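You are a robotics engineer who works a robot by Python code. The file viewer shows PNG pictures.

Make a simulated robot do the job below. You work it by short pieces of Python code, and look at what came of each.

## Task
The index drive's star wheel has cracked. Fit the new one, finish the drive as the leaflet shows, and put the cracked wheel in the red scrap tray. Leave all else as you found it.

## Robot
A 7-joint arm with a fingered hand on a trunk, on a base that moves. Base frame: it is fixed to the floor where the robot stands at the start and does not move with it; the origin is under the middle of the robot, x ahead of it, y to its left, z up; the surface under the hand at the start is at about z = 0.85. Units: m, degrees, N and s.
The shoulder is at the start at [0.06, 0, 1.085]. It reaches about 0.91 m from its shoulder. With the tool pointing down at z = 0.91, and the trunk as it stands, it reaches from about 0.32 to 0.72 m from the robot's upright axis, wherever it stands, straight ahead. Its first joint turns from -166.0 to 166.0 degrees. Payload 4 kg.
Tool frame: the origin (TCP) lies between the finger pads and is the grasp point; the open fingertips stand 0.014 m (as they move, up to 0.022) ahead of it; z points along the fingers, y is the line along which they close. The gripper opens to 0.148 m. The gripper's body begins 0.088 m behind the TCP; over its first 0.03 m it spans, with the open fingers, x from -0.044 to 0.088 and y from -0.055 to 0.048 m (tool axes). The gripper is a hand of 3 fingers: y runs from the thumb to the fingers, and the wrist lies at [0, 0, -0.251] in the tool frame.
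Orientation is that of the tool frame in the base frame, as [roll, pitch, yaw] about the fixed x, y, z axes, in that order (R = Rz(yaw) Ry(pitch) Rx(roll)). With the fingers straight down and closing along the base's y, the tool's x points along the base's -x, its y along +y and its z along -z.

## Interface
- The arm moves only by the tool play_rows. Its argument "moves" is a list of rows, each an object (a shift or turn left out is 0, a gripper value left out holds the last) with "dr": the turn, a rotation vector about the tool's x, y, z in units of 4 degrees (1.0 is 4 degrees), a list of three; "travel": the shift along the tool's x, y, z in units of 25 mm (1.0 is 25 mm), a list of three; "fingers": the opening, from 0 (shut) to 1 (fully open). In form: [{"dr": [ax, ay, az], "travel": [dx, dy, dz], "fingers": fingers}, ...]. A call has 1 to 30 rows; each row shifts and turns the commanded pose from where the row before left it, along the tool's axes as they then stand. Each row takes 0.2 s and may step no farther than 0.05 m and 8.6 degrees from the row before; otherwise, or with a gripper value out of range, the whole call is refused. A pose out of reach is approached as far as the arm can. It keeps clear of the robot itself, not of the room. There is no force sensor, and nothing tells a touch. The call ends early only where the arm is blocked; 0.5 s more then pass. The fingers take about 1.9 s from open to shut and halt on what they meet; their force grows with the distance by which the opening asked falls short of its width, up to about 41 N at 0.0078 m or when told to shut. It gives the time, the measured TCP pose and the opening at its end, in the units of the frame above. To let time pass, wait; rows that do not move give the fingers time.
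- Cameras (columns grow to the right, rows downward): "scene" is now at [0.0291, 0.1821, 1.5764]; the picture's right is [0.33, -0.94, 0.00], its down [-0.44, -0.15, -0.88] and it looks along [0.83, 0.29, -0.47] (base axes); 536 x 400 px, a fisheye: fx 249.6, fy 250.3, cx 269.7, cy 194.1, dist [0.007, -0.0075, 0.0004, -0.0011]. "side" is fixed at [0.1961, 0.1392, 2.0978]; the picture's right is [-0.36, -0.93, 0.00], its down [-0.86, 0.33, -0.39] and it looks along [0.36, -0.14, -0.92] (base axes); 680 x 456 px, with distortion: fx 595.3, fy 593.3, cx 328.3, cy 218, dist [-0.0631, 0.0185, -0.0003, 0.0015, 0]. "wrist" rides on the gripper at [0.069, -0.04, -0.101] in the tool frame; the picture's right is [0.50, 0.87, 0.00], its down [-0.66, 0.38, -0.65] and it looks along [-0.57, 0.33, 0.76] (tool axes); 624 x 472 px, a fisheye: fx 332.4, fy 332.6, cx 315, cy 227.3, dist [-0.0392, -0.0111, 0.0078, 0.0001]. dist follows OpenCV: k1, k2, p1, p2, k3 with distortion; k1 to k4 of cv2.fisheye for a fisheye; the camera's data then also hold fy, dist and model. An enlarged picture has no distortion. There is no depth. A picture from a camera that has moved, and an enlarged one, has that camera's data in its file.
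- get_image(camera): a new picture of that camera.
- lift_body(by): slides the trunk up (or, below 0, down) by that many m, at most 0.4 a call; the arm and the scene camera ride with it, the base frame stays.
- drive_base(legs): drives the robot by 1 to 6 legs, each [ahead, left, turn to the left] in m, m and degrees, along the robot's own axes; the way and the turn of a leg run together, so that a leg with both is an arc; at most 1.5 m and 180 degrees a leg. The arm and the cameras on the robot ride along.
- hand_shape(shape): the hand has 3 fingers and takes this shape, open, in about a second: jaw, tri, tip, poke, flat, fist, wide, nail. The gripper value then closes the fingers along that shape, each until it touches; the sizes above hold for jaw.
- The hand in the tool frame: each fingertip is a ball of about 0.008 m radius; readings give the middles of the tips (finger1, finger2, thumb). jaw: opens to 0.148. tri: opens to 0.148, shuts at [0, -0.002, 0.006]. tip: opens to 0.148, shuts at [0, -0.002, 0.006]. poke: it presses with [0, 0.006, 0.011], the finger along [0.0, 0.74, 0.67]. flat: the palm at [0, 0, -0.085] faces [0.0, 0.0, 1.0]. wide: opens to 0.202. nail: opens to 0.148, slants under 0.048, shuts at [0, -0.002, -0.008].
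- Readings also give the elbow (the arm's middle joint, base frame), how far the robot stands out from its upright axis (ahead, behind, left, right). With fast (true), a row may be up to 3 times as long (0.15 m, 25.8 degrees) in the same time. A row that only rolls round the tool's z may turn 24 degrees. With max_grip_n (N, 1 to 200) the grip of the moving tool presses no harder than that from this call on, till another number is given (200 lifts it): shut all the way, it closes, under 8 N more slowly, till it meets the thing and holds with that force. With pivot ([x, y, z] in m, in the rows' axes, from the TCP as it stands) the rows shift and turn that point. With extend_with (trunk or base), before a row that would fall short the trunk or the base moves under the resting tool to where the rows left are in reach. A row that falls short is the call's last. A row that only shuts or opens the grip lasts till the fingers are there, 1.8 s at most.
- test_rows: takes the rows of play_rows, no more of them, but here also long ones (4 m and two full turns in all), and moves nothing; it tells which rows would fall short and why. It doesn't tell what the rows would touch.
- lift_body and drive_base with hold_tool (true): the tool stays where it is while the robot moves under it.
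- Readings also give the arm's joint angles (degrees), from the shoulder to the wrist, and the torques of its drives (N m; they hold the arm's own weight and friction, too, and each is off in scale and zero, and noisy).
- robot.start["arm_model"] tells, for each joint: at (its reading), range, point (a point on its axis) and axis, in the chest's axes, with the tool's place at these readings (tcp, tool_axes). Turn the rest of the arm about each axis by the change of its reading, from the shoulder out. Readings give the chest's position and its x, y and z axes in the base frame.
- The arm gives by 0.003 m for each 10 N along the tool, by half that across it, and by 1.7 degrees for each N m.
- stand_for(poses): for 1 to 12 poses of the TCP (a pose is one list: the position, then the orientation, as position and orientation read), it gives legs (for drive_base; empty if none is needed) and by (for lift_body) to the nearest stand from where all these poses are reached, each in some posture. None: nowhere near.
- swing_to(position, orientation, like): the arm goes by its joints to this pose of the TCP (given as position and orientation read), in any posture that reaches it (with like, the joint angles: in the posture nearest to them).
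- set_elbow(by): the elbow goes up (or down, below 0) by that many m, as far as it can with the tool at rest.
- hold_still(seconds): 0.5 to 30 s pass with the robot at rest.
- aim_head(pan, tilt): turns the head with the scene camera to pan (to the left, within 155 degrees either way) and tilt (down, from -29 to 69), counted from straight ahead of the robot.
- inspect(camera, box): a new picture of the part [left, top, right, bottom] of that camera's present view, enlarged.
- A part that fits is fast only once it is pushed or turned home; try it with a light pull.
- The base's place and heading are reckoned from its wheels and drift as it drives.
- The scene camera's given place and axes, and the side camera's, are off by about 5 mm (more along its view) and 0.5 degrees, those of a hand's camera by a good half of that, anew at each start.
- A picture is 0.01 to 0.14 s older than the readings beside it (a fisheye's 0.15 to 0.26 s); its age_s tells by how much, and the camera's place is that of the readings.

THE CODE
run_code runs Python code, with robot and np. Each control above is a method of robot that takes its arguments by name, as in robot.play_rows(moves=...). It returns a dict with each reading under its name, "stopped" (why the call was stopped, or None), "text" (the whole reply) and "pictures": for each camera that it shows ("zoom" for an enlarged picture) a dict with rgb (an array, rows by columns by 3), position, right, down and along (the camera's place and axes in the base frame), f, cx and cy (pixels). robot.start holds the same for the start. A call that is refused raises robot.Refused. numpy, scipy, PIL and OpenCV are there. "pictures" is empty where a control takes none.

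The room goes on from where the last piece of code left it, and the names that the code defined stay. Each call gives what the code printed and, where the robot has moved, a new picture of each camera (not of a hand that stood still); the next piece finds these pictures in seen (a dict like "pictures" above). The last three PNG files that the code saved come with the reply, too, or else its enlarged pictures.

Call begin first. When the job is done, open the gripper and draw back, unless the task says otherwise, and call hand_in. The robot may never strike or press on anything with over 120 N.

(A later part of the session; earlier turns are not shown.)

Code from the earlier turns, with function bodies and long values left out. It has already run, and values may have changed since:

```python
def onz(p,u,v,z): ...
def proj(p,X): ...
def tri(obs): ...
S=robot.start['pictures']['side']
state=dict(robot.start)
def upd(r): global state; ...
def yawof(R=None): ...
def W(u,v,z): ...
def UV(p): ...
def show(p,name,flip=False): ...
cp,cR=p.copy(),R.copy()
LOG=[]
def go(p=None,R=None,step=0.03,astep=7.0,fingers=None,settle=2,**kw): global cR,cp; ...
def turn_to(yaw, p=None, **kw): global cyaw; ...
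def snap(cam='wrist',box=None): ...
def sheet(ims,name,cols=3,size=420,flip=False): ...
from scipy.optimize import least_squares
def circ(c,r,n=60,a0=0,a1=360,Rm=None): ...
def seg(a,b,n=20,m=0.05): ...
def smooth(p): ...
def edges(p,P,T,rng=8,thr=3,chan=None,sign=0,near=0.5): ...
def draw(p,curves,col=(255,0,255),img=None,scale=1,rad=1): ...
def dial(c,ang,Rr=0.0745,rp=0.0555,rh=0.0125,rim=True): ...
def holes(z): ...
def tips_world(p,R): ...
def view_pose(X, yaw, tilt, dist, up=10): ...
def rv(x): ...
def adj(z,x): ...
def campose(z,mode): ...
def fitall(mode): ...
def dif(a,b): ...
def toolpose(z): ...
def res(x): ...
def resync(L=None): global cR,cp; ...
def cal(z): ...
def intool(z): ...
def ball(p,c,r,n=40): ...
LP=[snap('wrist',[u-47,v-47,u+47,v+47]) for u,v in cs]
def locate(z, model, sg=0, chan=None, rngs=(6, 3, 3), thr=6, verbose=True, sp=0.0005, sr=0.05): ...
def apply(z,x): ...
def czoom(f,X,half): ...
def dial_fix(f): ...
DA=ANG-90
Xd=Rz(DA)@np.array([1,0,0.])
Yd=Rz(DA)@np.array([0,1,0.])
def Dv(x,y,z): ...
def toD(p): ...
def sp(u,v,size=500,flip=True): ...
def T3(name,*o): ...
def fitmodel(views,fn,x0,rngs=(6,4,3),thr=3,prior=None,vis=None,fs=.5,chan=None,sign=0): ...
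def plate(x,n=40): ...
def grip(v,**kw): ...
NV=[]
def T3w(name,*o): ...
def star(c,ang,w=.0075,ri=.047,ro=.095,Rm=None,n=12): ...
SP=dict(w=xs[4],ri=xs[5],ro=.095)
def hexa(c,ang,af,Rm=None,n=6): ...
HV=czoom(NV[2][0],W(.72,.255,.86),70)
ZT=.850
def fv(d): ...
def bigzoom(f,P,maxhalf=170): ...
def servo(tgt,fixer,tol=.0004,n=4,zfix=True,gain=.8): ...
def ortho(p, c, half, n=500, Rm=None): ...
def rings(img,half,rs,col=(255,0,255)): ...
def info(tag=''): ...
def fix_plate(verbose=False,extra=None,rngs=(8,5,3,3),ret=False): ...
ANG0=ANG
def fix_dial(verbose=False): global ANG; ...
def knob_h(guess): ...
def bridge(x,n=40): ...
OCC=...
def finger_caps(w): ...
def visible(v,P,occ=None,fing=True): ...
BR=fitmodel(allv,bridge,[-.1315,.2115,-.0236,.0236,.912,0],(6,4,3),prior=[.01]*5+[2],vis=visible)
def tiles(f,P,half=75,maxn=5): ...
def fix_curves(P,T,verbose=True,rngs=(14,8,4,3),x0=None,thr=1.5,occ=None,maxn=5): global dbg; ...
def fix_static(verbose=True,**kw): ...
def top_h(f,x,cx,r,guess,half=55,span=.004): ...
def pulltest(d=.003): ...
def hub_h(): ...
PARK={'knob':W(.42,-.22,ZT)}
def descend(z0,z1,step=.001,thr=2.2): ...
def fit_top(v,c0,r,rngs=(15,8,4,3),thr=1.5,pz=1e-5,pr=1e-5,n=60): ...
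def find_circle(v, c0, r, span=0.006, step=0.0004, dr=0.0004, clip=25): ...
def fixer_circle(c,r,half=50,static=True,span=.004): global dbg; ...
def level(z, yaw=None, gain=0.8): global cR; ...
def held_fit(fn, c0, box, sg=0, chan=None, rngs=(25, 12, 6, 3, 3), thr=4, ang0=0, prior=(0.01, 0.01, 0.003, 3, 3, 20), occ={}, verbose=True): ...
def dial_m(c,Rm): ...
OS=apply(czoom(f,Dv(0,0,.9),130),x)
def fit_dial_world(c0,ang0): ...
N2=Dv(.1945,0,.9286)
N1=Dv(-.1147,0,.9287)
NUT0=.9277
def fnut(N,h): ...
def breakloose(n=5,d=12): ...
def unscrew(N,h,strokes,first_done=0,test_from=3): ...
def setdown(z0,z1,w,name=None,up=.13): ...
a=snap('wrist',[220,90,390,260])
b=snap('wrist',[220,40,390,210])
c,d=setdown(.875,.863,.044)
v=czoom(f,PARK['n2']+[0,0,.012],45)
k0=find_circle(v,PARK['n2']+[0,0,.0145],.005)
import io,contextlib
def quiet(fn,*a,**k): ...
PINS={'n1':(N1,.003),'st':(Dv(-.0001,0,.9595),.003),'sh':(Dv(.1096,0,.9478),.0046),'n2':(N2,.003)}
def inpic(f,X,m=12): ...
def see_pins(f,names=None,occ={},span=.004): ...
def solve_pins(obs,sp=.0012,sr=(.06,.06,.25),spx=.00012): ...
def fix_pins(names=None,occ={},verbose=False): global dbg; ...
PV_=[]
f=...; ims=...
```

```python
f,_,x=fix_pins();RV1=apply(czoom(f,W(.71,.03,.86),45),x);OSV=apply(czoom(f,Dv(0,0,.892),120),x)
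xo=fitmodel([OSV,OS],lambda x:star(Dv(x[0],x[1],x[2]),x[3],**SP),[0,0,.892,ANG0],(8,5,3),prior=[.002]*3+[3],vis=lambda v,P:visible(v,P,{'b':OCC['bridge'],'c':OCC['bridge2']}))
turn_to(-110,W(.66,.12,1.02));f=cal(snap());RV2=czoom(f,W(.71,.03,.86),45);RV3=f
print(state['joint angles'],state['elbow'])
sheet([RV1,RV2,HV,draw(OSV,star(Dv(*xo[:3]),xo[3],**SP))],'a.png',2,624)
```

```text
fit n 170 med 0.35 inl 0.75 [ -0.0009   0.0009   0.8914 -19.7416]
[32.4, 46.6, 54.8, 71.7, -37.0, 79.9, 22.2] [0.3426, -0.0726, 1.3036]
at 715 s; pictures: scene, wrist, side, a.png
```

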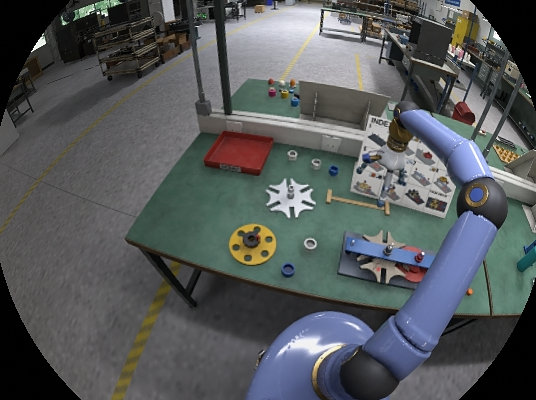

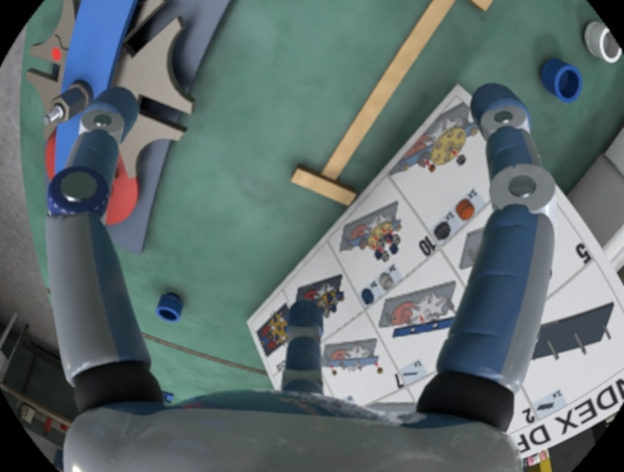

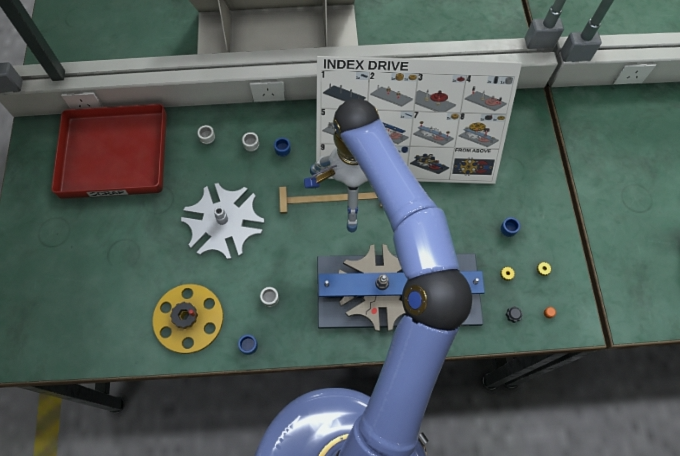

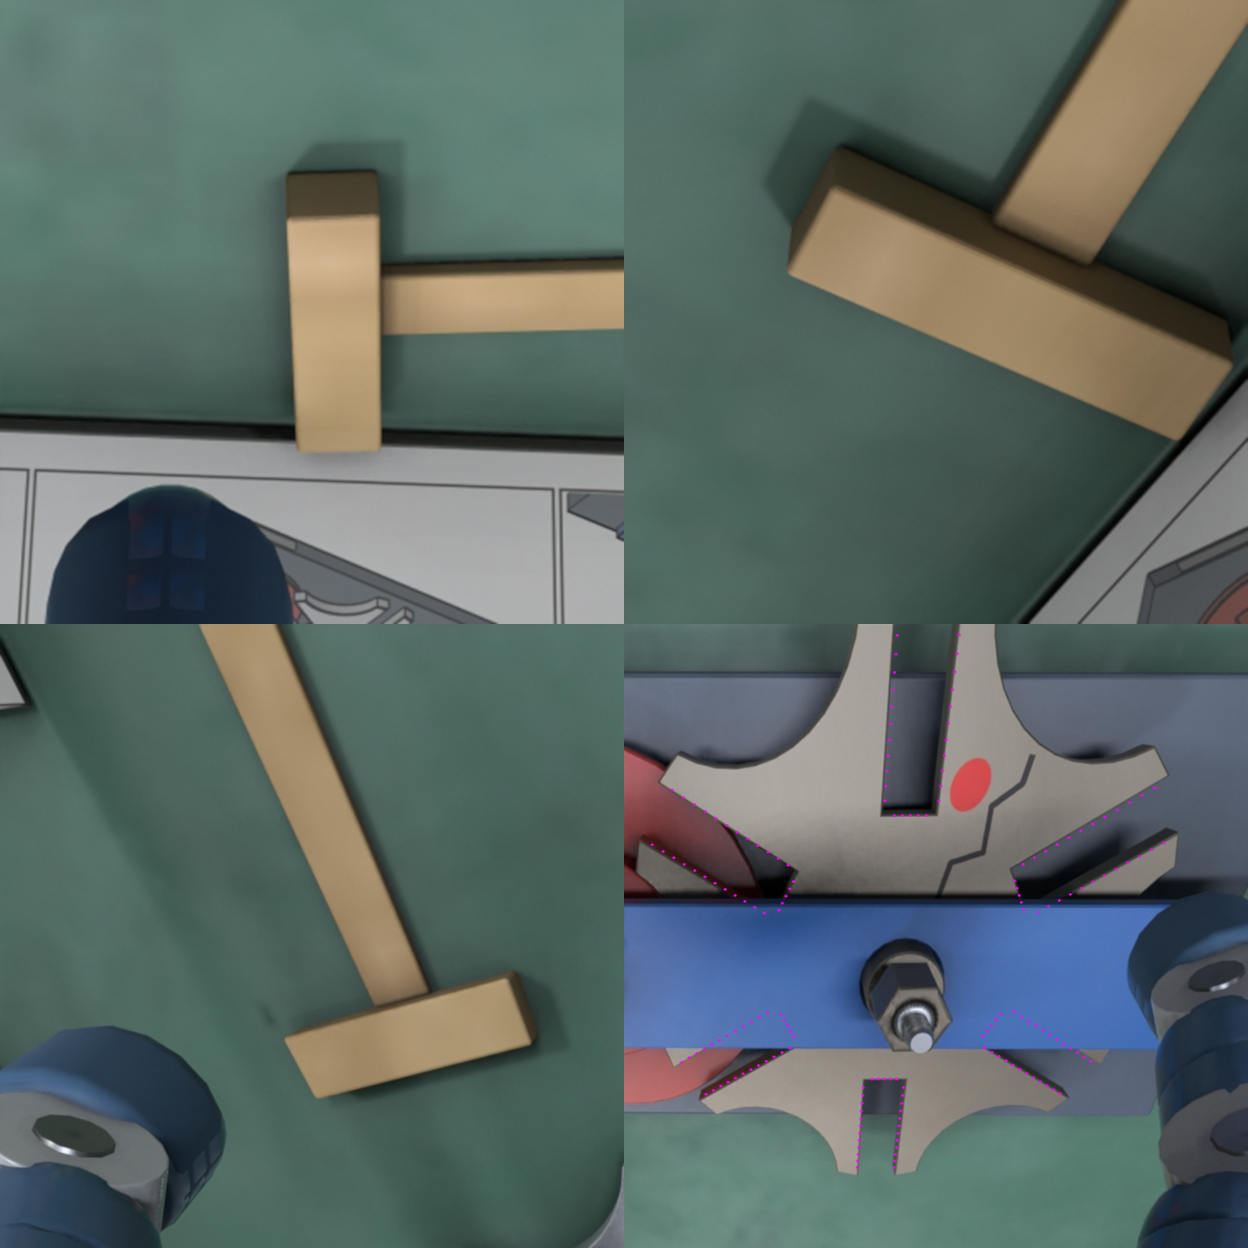

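```python
RC=[]
for a,b in [((289,219),(790-624,273)),((378,215),(836-624,185)),((381,450),(1232-624,366)),((298,452),(1179-624,440))]:
    X,e=tri([(RV1,*a),(RV2,*b)]);print(UV(X),e);RC.append(X)
zr=np.mean([x[2] for x in RC])
LC=[onz(HV,u,v-624,zr) for u,v in [(287,1040),(316,1098),(532,1044),(509,978)]];print([UV(x) for x in LC])
print('leaflet edge',[UV(onz(RV3,u,v,.85)) for u,v in [(459,85),(248,320)]])
X,e=tri([(S,317,56),(NV[1][0],925-624,325)]) if False else (None,None)
rc=np.mean(RC,0);lc=np.mean(LC,0);print(UV(rc),UV(lc),np.degrees(np.arctan2(*(rc-lc)[[1,0]])),DA)
print(tri([(S,317.5,56.5),(cal(LP[0]) if False else RV3,600,330)]) if False else '')
# star model refit with looser start
xo=fitmodel([OSV,OS],lambda x:star(Dv(x[0],x[1],x[2]),x[3],x[4],x[5]),[0,0,.8924,ANG0,.008,.046],(6,4,3),prior=[.0002]*2+[.002,3,.001,.002],vis=lambda v,P:visible(v,P,{'b':OCC['bridge'],'c':OCC['bridge2']}),chan=[.5,.5,0],sign=-1)
xo2=fitmodel([OSV,OS],lambda x:star(Dv(x[0],x[1],x[2]),x[3],x[4],x[5]),[0,0,.8924,ANG0,.008,.046],(6,4,3),prior=[.0002]*2+[.002,3,.001,.002],vis=lambda v,P:visible(v,P,{'b':OCC['bridge'],'c':OCC['bridge2']}),chan=[.5,.5,0],sign=1)
```

```text
[0.6886 0.0271 0.8601] [0.0005, 0.0005]
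[0.6884 0.0424 0.8598] [0.0006, 0.0006]
[0.7506 0.0427 0.8616] [0.0005, 0.0005]
[0.7512 0.0272 0.8609] [0.0008, 0.0008]
[array([0.7483, 0.2569, 0.8606]), array([0.7489, 0.2717, 0.8606]), array([0.6855, 0.2721, 0.8606]), array([0.6853, 0.2565, 0.8606])]
leaflet edge [array([0.7751, 0.1851, 0.85  ]), array([ 0.7321, -0.2318,  0.85  ])]
[0.7197 0.0349 0.8606] [0.717  0.2643 0.8606] -106.73027428544864 -110.11915012535005

fit n 239 med 0.18 inl 0.95 [ -0.0009   0.0011   0.8906 -19.3001   0.0091   0.0459]
fit n 57 med 0.14 inl 0.86 [ -0.0013   0.0016   0.8808 -19.364    0.0084   0.046 ]
at 715 s; pictures: none, as the robot has not moved
```

```python
BG=Dv(.04,.0123,.915)
turn_to(-110.1,BG+[0,0,.10]);grip(fv(.098));go(BG+[0,0,.04],step=.01)
servo(BG+[0,0,.04],lambda:fix_pins(verbose=True),n=1)
go(cp-[0,0,.039],step=.004)
z,f=servo(BG,lambda:fix_pins(verbose=True),n=3,tol=.0007);info();print('yaw',yawof(z['R']))
show(snap('side',[305,220,505,350]),'a.png')
```

```text
pins ['st', 'sh', 'n2'] res [-0.03  0.04  0.08 -0.12 -0.04  0.08] x [-0.4  -0.85  0.31] [-0.04  0.01  0.05]
 servo e [-0.21  0.28 -1.78] tilt [-0.24  0.03] corr [-0.4 -0.8  0.3] [-0.04  0.01  0.05]
  pins ['st', 'sh', 'n2'] res [-0.03  0.03  0.06 -0.1  -0.04  0.06] x [-0.1   0.6  -0.16] [-0.03  0.01  0.05]
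 servo e [-0.29  0.06  0.53] tilt [-0.21 -0.03] corr [-0.1  0.6 -0.2] [-0.03  0.01  0.05]
  pins ['st', 'sh'] res [-0.   -0.02  0.    0.03] x [ 0.04 -0.06  1.33] [-0.02  0.01  0.05]
 servo e [-1.25 -0.61 -1.16] tilt [-0.21  0.08] corr [ 0.  -0.1  1.3] [-0.02  0.01  0.05]
  pins ['st', 'sh', 'n2'] res [-0.04  0.01  0.11 -0.05 -0.06  0.04] x [-0.45 -0.12  0.41] [-0.02  0.    0.04]
 servo e [ 0.53  0.76 -0.09] tilt [-0.21  0.05] corr [-0.5 -0.1  0.4] [-0.02  0.    0.04]
  pins ['st', 'sh'] res [ 0.   -0.    0.01  0.01] x [-1.12 -0.48  0.42] [-0.    0.    0.01]
 servo e [-0.59  0.04  0.4 ] tilt [-0.23 -0.02] corr [-1.1 -0.5  0.4] [-0.    0.    0.01]
 lag [2.9 0.1 0.3] dyaw 0.1 w 0.098 tq [0.37, -16.65, 3.83, -5.51, 0.11, 0.05, -0.08] q7 18.3
yaw -110.00064220212661
at 725 s; pictures: scene, wrist, side, a.png
```

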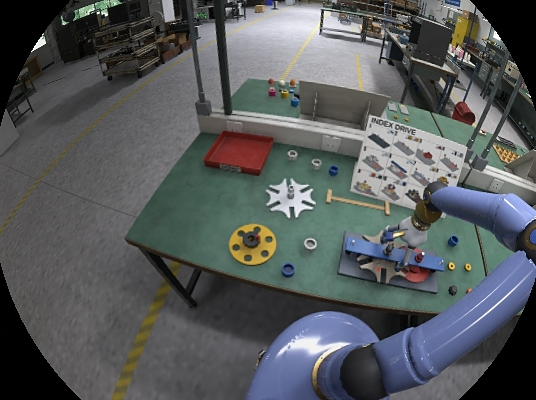

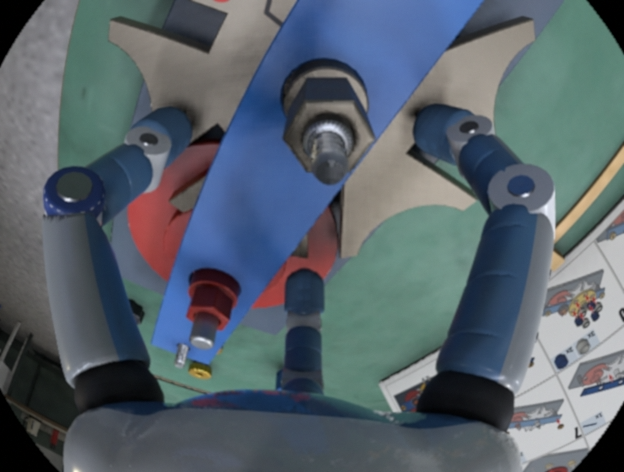

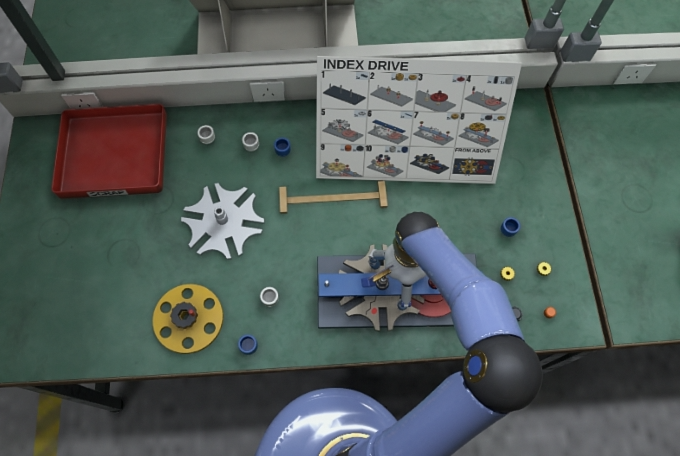

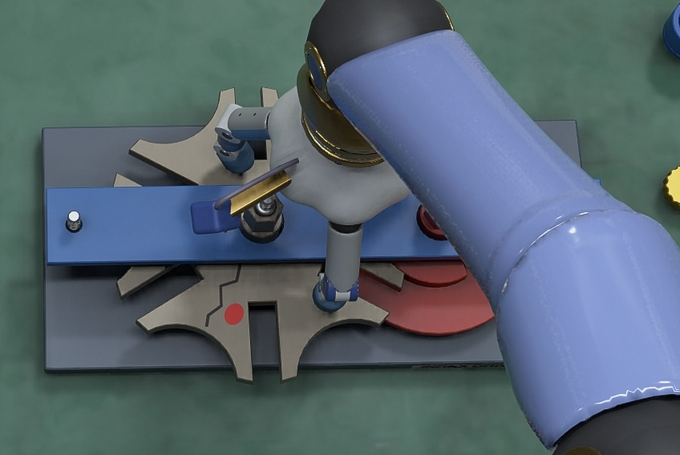

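```python
grip(0,max_grip_n=20);info('gripped');print(state['fingertips'])
def bridge_m(c,Rm,n=50):
    x0,x1,y0,y1=BR[:4];cs=[np.array(c)+Rm@np.array([x-.04,y,0]) for x,y in ((x0,y0),(x1,y0),(x1,y1),(x0,y1))]
    L=[seg(cs[i],cs[(i+1)%4],n if i%2==0 else 8,.02 if i%2==0 else .1) for i in range(4)]
    return L
f0=snap();a=snap('side',[305,220,505,350])
go(cp+[0,0,.005],step=.001);info('up5');print(state['fingertips']);b=snap('side',[305,220,505,350]);f1=snap()
sheet([f0,f1,a,b],'a.png',2,640)
```

```text
gripped lag [ 3.1 -0.2  0.2] dyaw 0.1 w 0.0624 tq [0.3, -16.75, 3.92, -4.92, 0.24, 0.41, -0.08] q7 18.2
[[0.031, 0.0174, 0.0054], [-0.0266, 0.0175, 0.0075], [-0.0002, -0.0449, 0.0054]]
up5 lag [ 3.6 -1.3 -1. ] dyaw 0.0 w 0.0523 tq [0.04, -17.47, 4.37, -4.07, 0.56, 1.39, -0.09] q7 18.0
[[0.0142, 0.0136, 0.0026], [-0.0096, 0.0136, 0.002], [-0.0005, -0.0437, 0.005]]
at 729 s; pictures: scene, wrist, side, a.png
```

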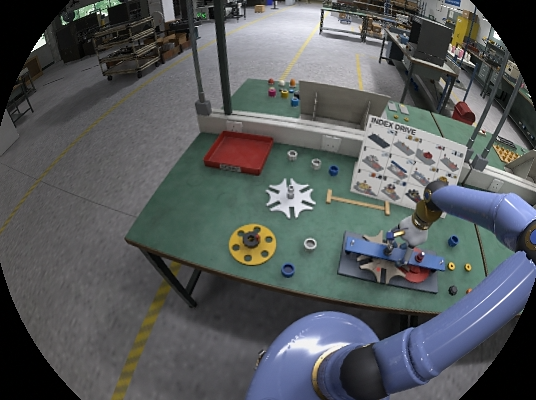

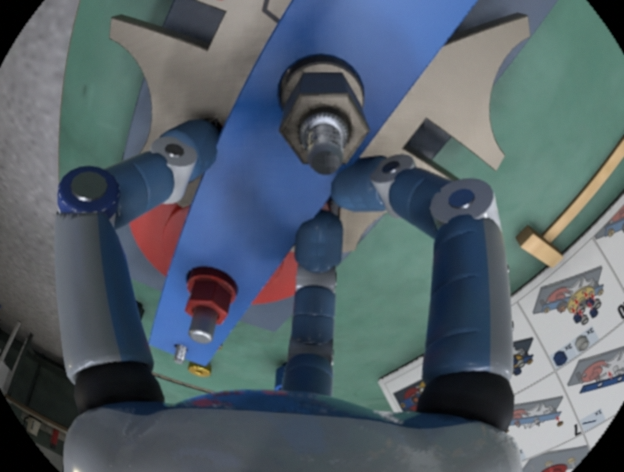

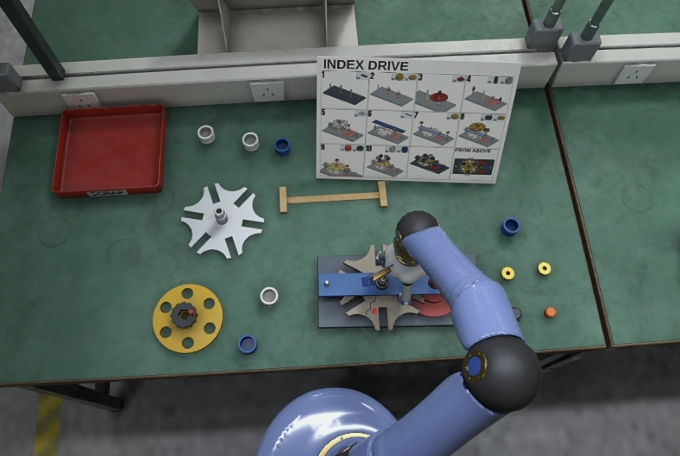

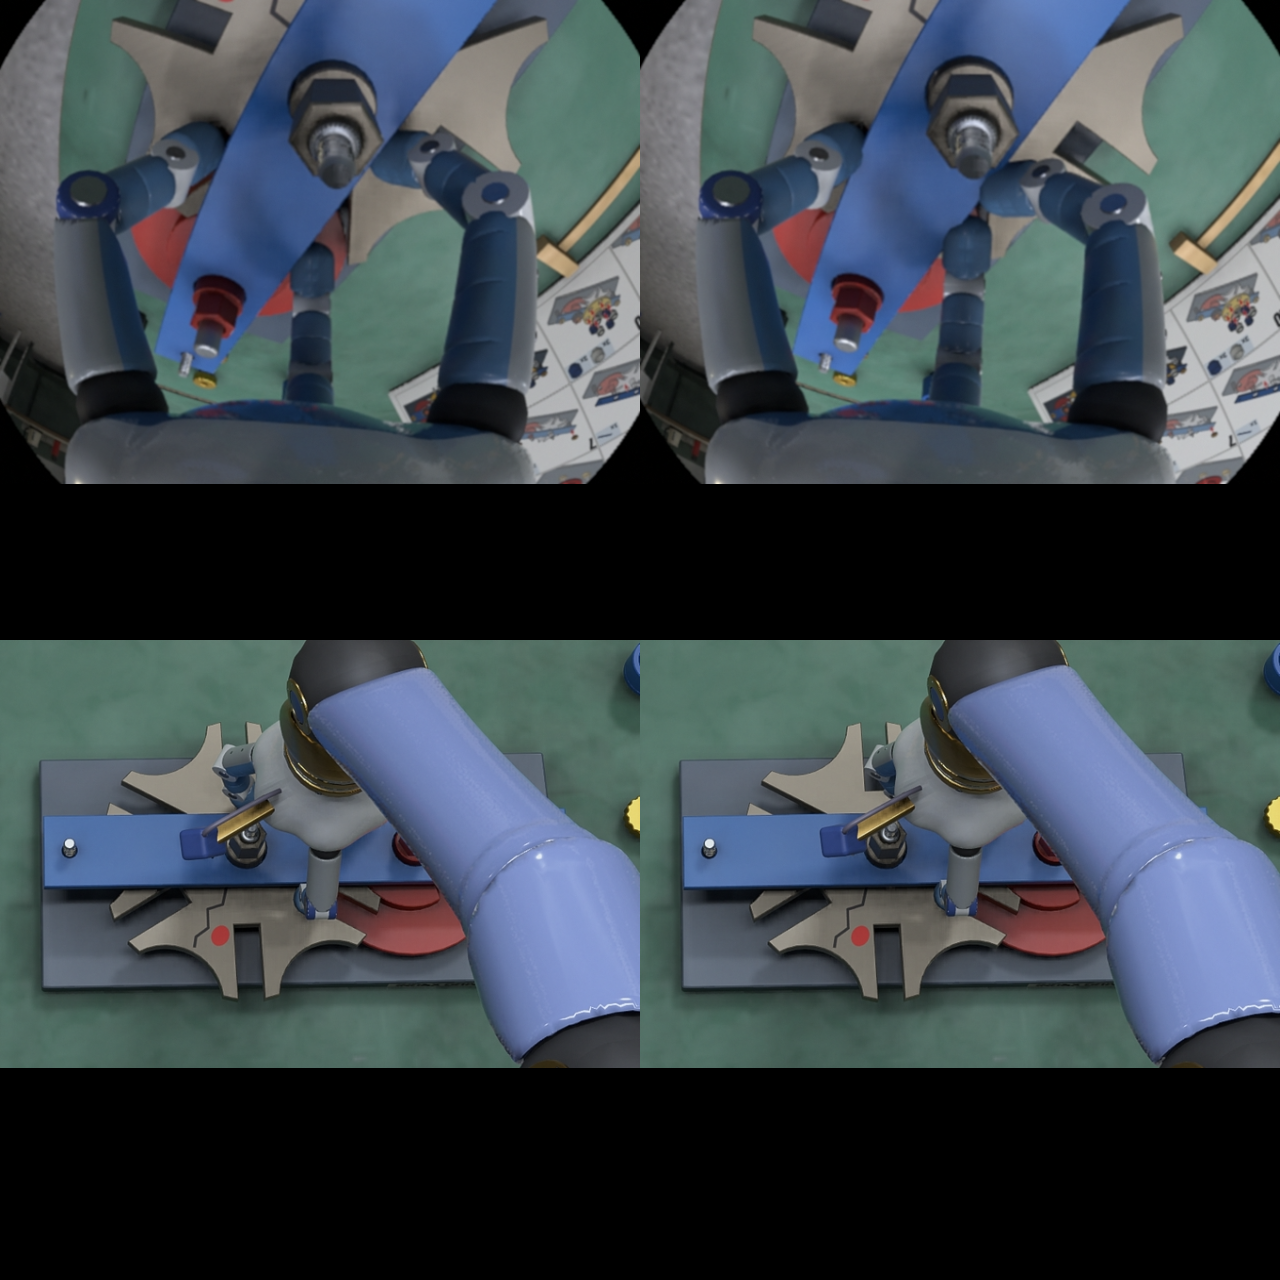

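```python
AM=robot.start['arm_model']
def jac(q):
    Rm=np.eye(3);t=np.zeros(3);ax=[];pt=[]
    for a0,p_,a_,qq in zip(AM['at'],AM['point'],AM['axis'],q):
        p_=Rm@np.array(p_)+t;a_=Rm@np.array(a_);ax.append(a_);pt.append(p_)
        Q=rv(a_/np.linalg.norm(a_)*np.radians(qq-a0));Rm=Q@Rm;t=Q@(t-p_)+p_
    tcp=Rm@np.array(AM['tcp'])+t;C=np.array(state['chest axes']).T
    J=np.array([np.r_[C@np.cross(a_,tcp-p_),C@a_] for a_,p_ in zip(ax,pt)])
    return J,C@tcp+state['chest position']
print(jac(state['joint angles'])[1],state['position'])
def tq(): return np.array(state['joint torques'])
def force(t0):
    # force of the surroundings on the hand (drive axes), from the change of the drives' torques
    J=jac(state['joint angles'])[0][:,[0,1,2,5]];w=1/np.array([.3,.8,.35,.45,.07,.09,.03])
    F=-np.linalg.lstsq(J*w[:,None],(tq()-t0)*w,rcond=None)[0];return np.round(np.array([F[:3]@Xd,F[:3]@Yd,F[2],F[3]]),2)
grip(fv(.098));print(state['fingertips'])
BG=Dv(.04,.008,.9122)
go(cp-[0,0,.004]-.004*Yd,step=.002)
z,f=servo(BG+[0,0,.001],lambda:fix_pins(verbose=True),n=3,tol=.0006);info();t0=tq()
for w in (.072,.066,.060):
    grip(fv(w),max_grip_n=30);upd(robot.hold_still(seconds=1));print(w,state['grip_width'],state['fingertips'],force(t0))
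```

```text
[ 0.4845 -0.1289  0.919 ] [0.4853, -0.1297, 0.9176]
[[0.05, 0.0293, 0.0062], [-0.0503, 0.0287, 0.006], [0.0002, -0.0601, 0.006]]
  pins ['st', 'sh', 'n2'] res [-0.02  0.    0.05 -0.06 -0.02  0.05] x [-0.74  0.41  0.49] [-0.05  0.01 -0.  ]
 servo e [-0.69 -0.56 -2.46] tilt [-0.17  0.05] corr [-0.7  0.4  0.5] [-0.05  0.01 -0.  ]
  pins ['st', 'sh', 'n2'] res [-0.04  0.02  0.09 -0.08 -0.04  0.06] x [-0.14  0.05  0.43] [-0.05  0.01  0.06]
 servo e [ 0.35 -0.18 -0.75] tilt [-0.2   0.08] corr [-0.1  0.1  0.4] [-0.05  0.01  0.06]
 lag [ 1.  -0.1  0.1] dyaw 0.2 w 0.0996 tq [0.21, -16.39, 3.81, -5.58, 0.1, 0.08, -0.06] q7 18.0
0.072 0.0732 [[0.0385, 0.0234, 0.0062], [-0.0383, 0.0232, 0.0055], [0.0004, -0.0435, 0.006]] [-0.    0.72  0.28 -0.02]
0.066 0.0572 [[0.0241, 0.0201, 0.0032], [-0.0208, 0.0201, 0.0032], [-0.0006, -0.0385, 0.0063]] [ 0.3   2.32 -1.98 -0.01]
0.06 0.0617 [[0.0254, 0.0205, 0.0032], [-0.0221, 0.0212, 0.003], [0.0003, -0.0402, 0.0053]] [-0.07  1.94 -1.26 -0.02]
at 739 s; pictures: scene, wrist, side, 889_zoom.png, 890_zoom.png, 891_zoom.png
```

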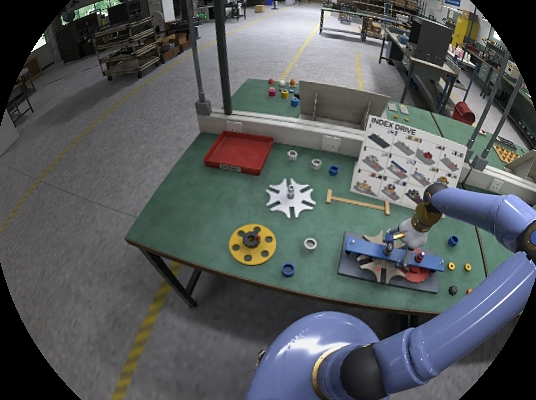

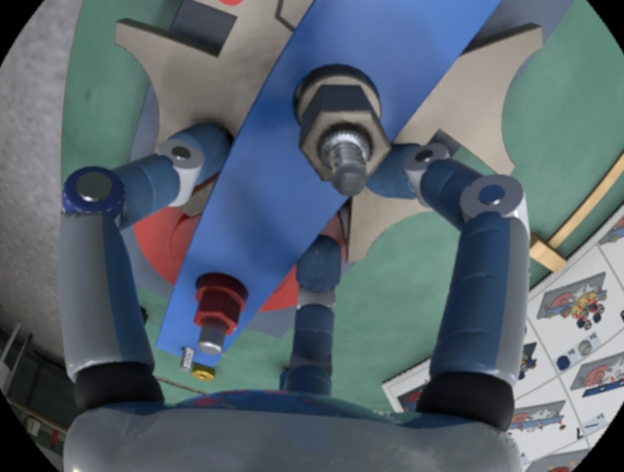

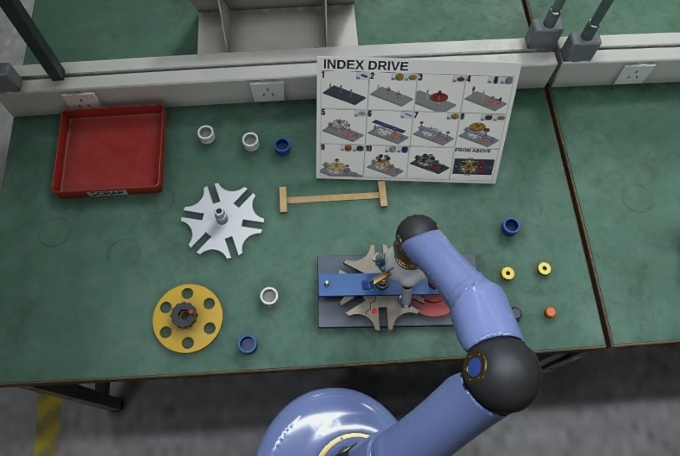

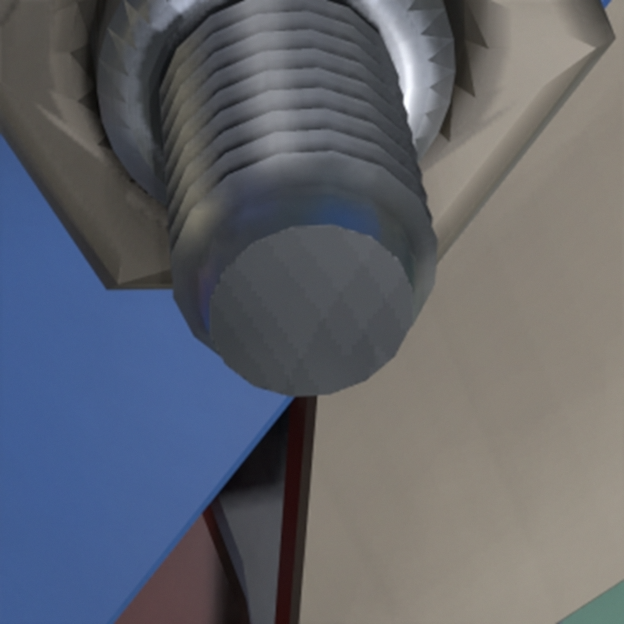

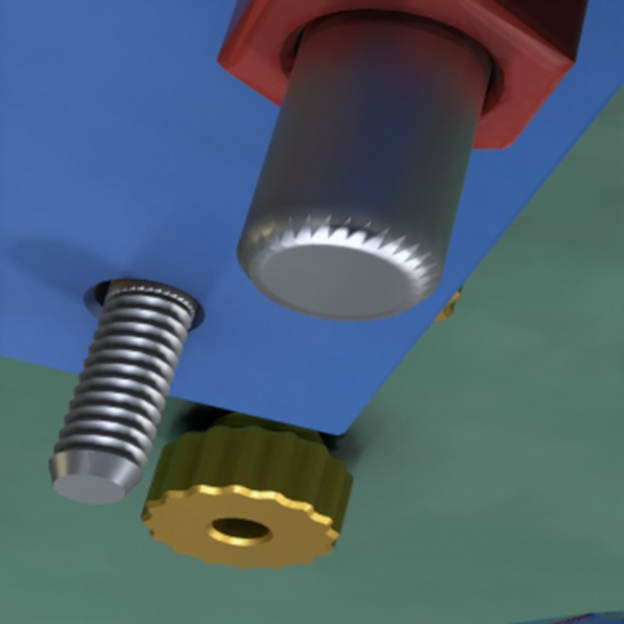

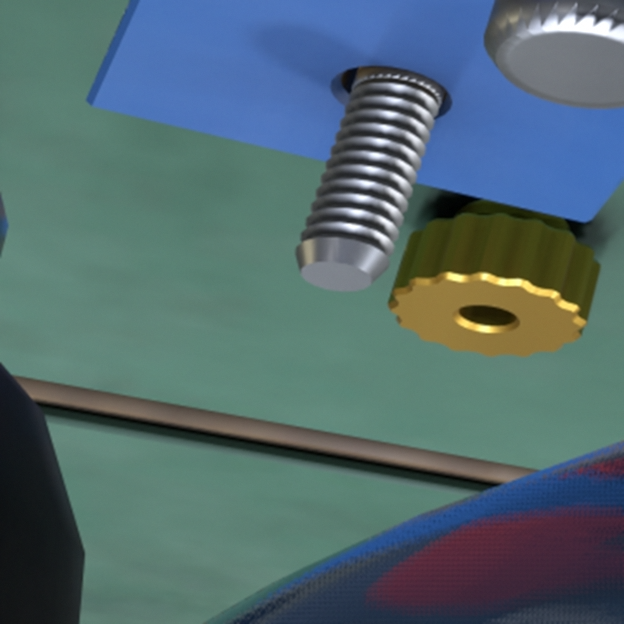

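```python
grip(fv(.09));BG=Dv(.04,.0075,.9112)
go(cp-[0,0,.002],step=.001)
z,f=servo(BG,lambda:fix_pins(verbose=True),n=2,tol=.0006);info();t0=tq();BGz=z
grip(0,max_grip_n=9)
for i in range(3):
    print(state['grip_width'],state['fingertips'],force(t0));upd(robot.hold_still(seconds=1.5))
a=snap('wrist',[150,60,450,360]);show(a,'a.png')
```

```text
pins ['st', 'sh', 'n2'] res [-0.03 -0.01  0.08 -0.01 -0.04  0.02] x [-0.22  0.01  0.93] [-0.02  0.    0.  ]
 servo e [-0.56  0.43 -1.05] tilt [-0.24  0.04] corr [-0.2  0.   0.9] [-0.02  0.    0.  ]
  pins ['st', 'sh', 'n2'] res [-0.02 -0.01  0.05 -0.   -0.02  0.01] x [-0.7  -0.16  0.8 ] [-0.02  0.    0.03]
 servo e [ 0.32  0.6  -0.52] tilt [-0.24  0.04] corr [-0.7 -0.2  0.8] [-0.02  0.    0.03]
  pins ['st', 'sh', 'n2'] res [-0.03  0.01  0.06 -0.06 -0.03  0.05] x [-0.13 -0.11  0.79] [-0.04  0.01 -0.02]
 servo e [-0.27  0.5  -0.52] tilt [-0.18  0.04] corr [-0.1 -0.1  0.8] [-0.04  0.01 -0.02]
 lag [ 0.7 -0.8  1.7] dyaw 0.2 w 0.0906 tq [0.21, -16.35, 3.76, -5.52, 0.1, 0.04, -0.07] q7 18.2
0.0609 [[0.0331, 0.0197, 0.0073], [-0.033, 0.021, 0.0072], [-0.0001, -0.0414, 0.0062]] [-0.44  4.09 -0.68  0.01]
0.0578 [[0.0309, 0.0191, 0.0067], [-0.0283, 0.02, 0.0069], [-0.0001, -0.0414, 0.0062]] [ 0.59  5.56 -1.92 -0.  ]
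0.0545 [[0.0309, 0.0191, 0.0067], [-0.0252, 0.0188, 0.0083], [-0.0001, -0.0414, 0.0062]] [ 1.2   6.92 -1.6   0.02]
at 749 s; pictures: scene, wrist, side, a.png
```

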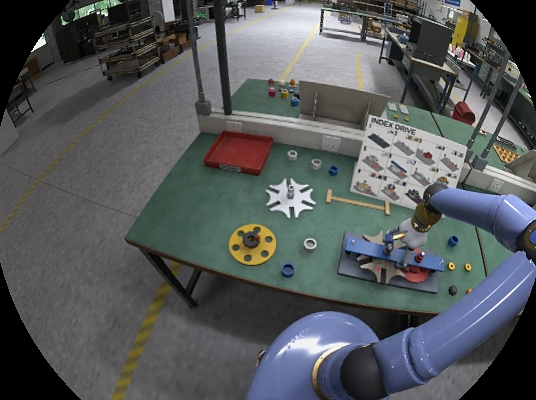

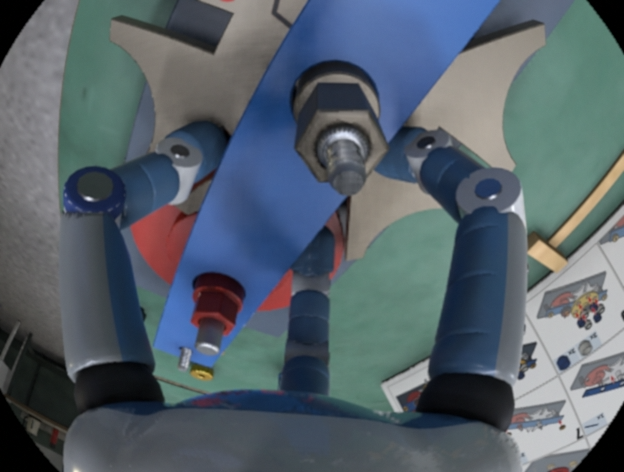

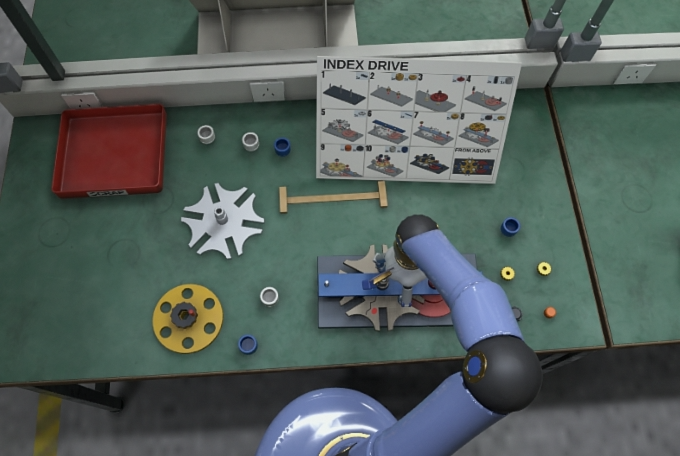

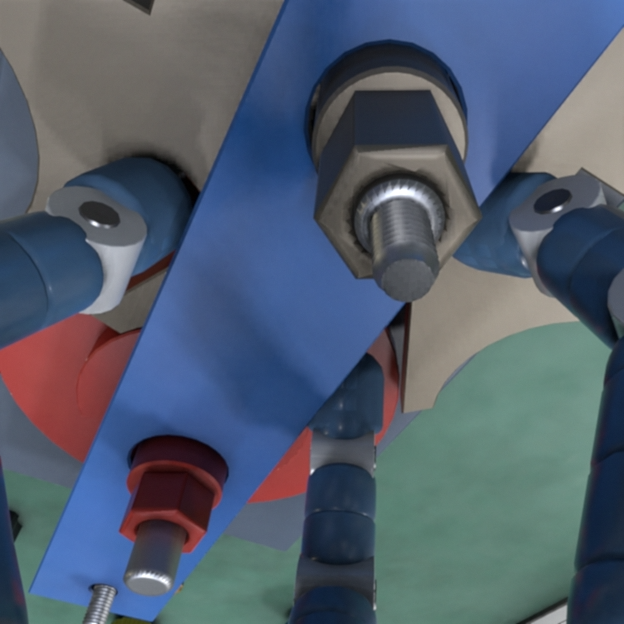

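```python
for i in range(6):
    print(state['grip_width'],state['fingertips'],force(t0));upd(robot.hold_still(seconds=1.5))
print(state['text'])
a=snap('wrist',[150,60,450,360]);show(a,'a.png')
```

```text
0.051 [[0.0323, 0.0198, 0.0064], [-0.0217, 0.0183, 0.0088], [0.0009, -0.042, 0.0062]] [2.64 7.92 1.55 0.04]
0.0483 [[0.0316, 0.0206, 0.0064], [-0.0196, 0.0168, 0.0112], [0.0009, -0.042, 0.0062]] [4.46 9.11 6.91 0.04]
0.0469 [[0.0245, 0.018, 0.0041], [-0.013, 0.0161, 0.009], [0.0006, -0.0407, 0.0051]] [ 3.91 10.75  1.28 -0.01]
0.047 [[0.0255, 0.0172, 0.005], [-0.0127, 0.0144, 0.0085], [-0.0006, -0.0421, 0.0057]] [ 3.71 12.93  0.68 -0.03]
0.0471 [[0.0255, 0.0172, 0.005], [-0.0127, 0.0144, 0.0085], [-0.0006, -0.0421, 0.0057]] [ 3.83 12.78  1.16 -0.02]
0.0471 [[0.0255, 0.0172, 0.005], [-0.0127, 0.0144, 0.0085], [-0.0006, -0.0421, 0.0057]] [ 3.87 12.91  0.87 -0.05]
time: 757.9
position: [0.4818, -0.1303, 0.9118]
orientation: [180.0, 0.2, 69.9]
grip_width: 0.0471
shape: tri
fingertips: [[0.0255, 0.0172, 0.005], [-0.0127, 0.0144, 0.0085], [-0.0006, -0.0421, 0.0057]]
joint angles: [63.5, 34.7, 56.9, 116.7, -39.1, 49.6, 18.2]
joint torques: [-0.64, -13.45, 3.95, 1.73, 1.36, 2.88, -0.08]
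elbow: [0.2187, -0.0976, 1.3473]
trunk travel left (down, up): [-0.52, 0.07]
robot x, y, heading: [0.0945, 0.1198, -17.7]
stands out: [0.495, 0.35, 0.339, 0.314]
chest position: [0.0984, 0.1212, 1.0859]
chest axes: [[0.9534, -0.3017, -0.0009], [0.3017, 0.9534, 0.0006], [0.0007, -0.0008, 1.0]]
head pan, tilt: [15.1, 48.1]
at 758 s; pictures: scene, wrist, side, a.png
```

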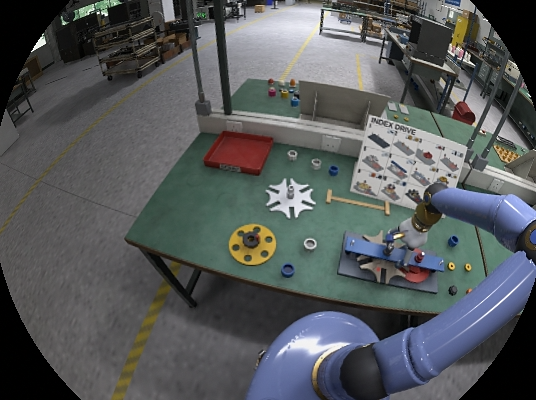

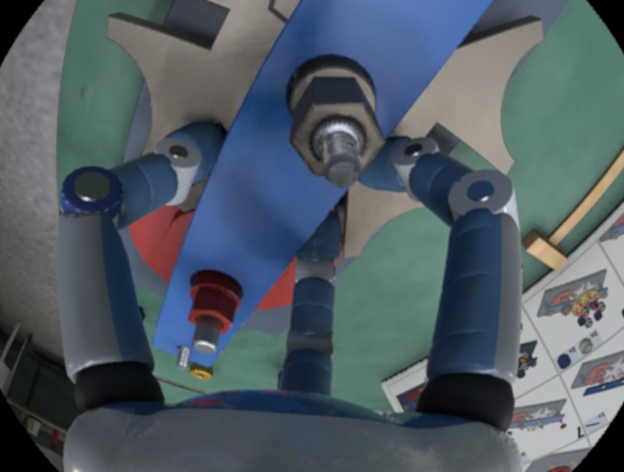

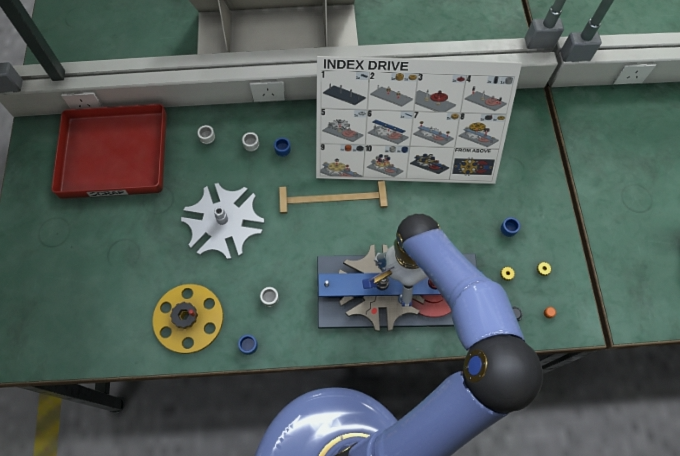

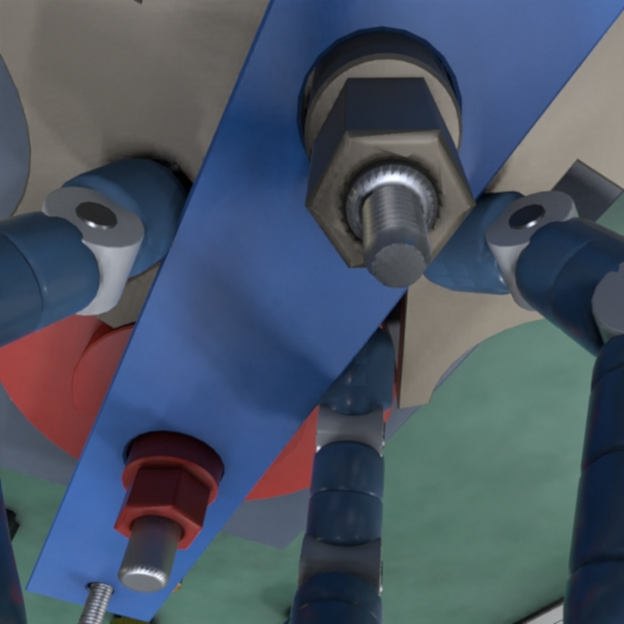

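```python
grip(fv(.09),max_grip_n=30);BG=Dv(.04,.0095,.913)
go(cp+[0,0,.001]+.002*Yd,step=.001)
z,f=servo(BG,lambda:fix_pins(verbose=True),n=3,tol=.0004);info();t0=tq();BGz=z
grip(fv(.074));print(state['grip_width'],state['fingertips'],force(t0))
grip(fv(.067))
for i in range(5):
    print(state['grip_width'],state['fingertips'],force(t0));upd(robot.hold_still(seconds=1.5))
a=snap('wrist',[150,60,450,360]);show(a,'a.png')
```

```text
pins ['st', 'sh'] res [ 0.   -0.02  0.01  0.01] x [-1.2   0.64  0.38] [-0.01  0.   -0.02]
 servo e [-0.94  0.81  1.11] tilt [-0.26  0.04] corr [-1.2  0.6  0.4] [-0.01  0.   -0.02]
  pins ['st', 'sh', 'n2'] res [-0.02  0.02  0.05 -0.06 -0.03  0.04] x [-0.09  0.08 -0.09] [-0.02  0.01  0.01]
 servo e [-0.28 -0.48  0.19] tilt [-0.21  0.06] corr [-0.1  0.1 -0.1] [-0.02  0.01  0.01]
  pins ['st', 'sh', 'n2'] res [-0.03  0.02  0.06 -0.06 -0.03  0.04] x [-0.19  0.13 -0.09] [-0.02  0.   -0.  ]
 servo e [-0.23 -0.48  0.19] tilt [-0.21  0.06] corr [-0.2  0.1 -0.1] [-0.02  0.   -0.  ]
  pins ['st', 'sh', 'n2'] res [-0.01  0.01  0.05 -0.01 -0.04  0.  ] x [-0.36 -0.16 -0.28] [ 0.01 -0.01  0.08]
 servo e [ 0.64 -0.38 -0.47] tilt [-0.21  0.02] corr [-0.4 -0.2 -0.3] [ 0.01 -0.01  0.08]
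 lag [ 0.9 -0.2  2.7] dyaw 0.1 w 0.0901 tq [0.25, -16.42, 3.72, -5.59, 0.09, 0.03, -0.07] q7 18.0
0.0735 [[0.0395, 0.0228, 0.0056], [-0.0382, 0.022, 0.0051], [0.0003, -0.0455, 0.0057]] [-0.    0.14 -0.39  0.  ]
0.0658 [[0.0362, 0.021, 0.0064], [-0.0358, 0.0205, 0.006], [-0.0002, -0.0419, 0.0061]] [-0.08  0.96  1.51  0.02]
0.0684 [[0.0362, 0.021, 0.0064], [-0.0358, 0.0203, 0.0057], [-0.0002, -0.0419, 0.0061]] [-0.04  2.92 -1.82 -0.02]
0.0666 [[0.0362, 0.021, 0.0064], [-0.0358, 0.0203, 0.0057], [-0.0002, -0.0419, 0.0061]] [-0.06  3.1   0.   -0.01]
0.068 [[0.0362, 0.021, 0.0064], [-0.0366, 0.0201, 0.0052], [-0.0002, -0.0419, 0.0061]] [-0.19  2.86 -1.39  0.01]
0.0676 [[0.0362, 0.021, 0.0064], [-0.0363, 0.0209, 0.005], [-0.0002, -0.0419, 0.0061]] [-0.15  3.25 -1.02 -0.02]
at 773 s; pictures: scene, wrist, side, a.png
```

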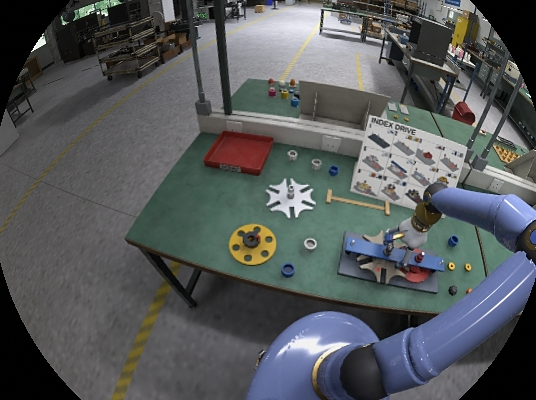

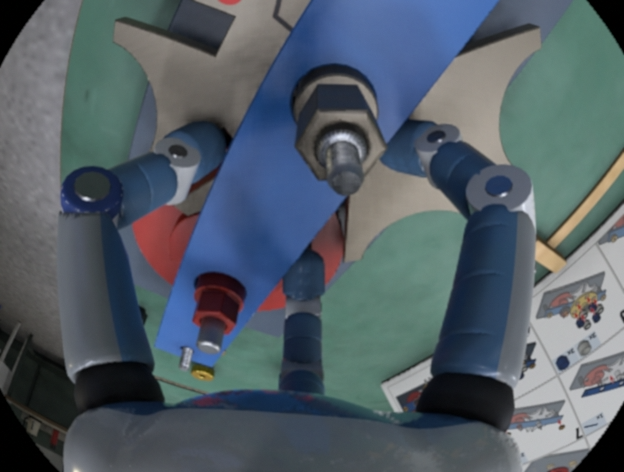

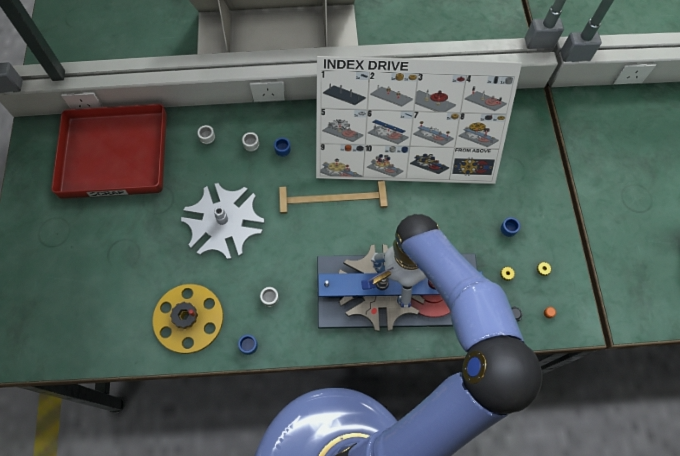

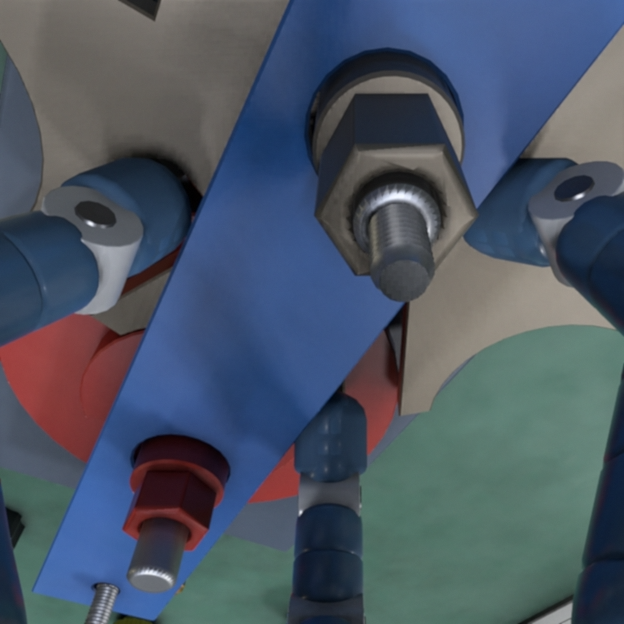

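```python
go(cp+.0005*Yd,step=.001);print(force(t0))
grip(fv(.0636),max_grip_n=14)
for i in range(5):
    print(state['grip_width'],state['fingertips'],force(t0));upd(robot.hold_still(seconds=1.5))
a=snap('wrist',[150,60,450,360]);show(a,'a.png')
```

```text
[-0.51  1.9  -0.05 -0.  ]
0.06 [[0.0281, 0.0193, 0.0046], [-0.0268, 0.019, 0.0049], [0.0008, -0.041, 0.0056]] [-0.38  2.52 -0.08 -0.01]
0.0629 [[0.0329, 0.0206, 0.0055], [-0.0318, 0.02, 0.0058], [0.0008, -0.041, 0.0056]] [-0.1   2.32 -0.37 -0.01]
0.0634 [[0.0329, 0.0206, 0.0055], [-0.0333, 0.0203, 0.0061], [0.0008, -0.041, 0.0056]] [-0.04  0.96  0.44 -0.  ]
0.0634 [[0.0329, 0.0206, 0.0055], [-0.0333, 0.0203, 0.0061], [0.0008, -0.041, 0.0056]] [ 0.02  1.11  0.02 -0.  ]
0.0636 [[0.0329, 0.0206, 0.0055], [-0.0333, 0.0203, 0.0061], [0.0008, -0.041, 0.0056]] [-0.06  0.9   0.4   0.01]
at 783 s; pictures: scene, wrist, side, a.png
```

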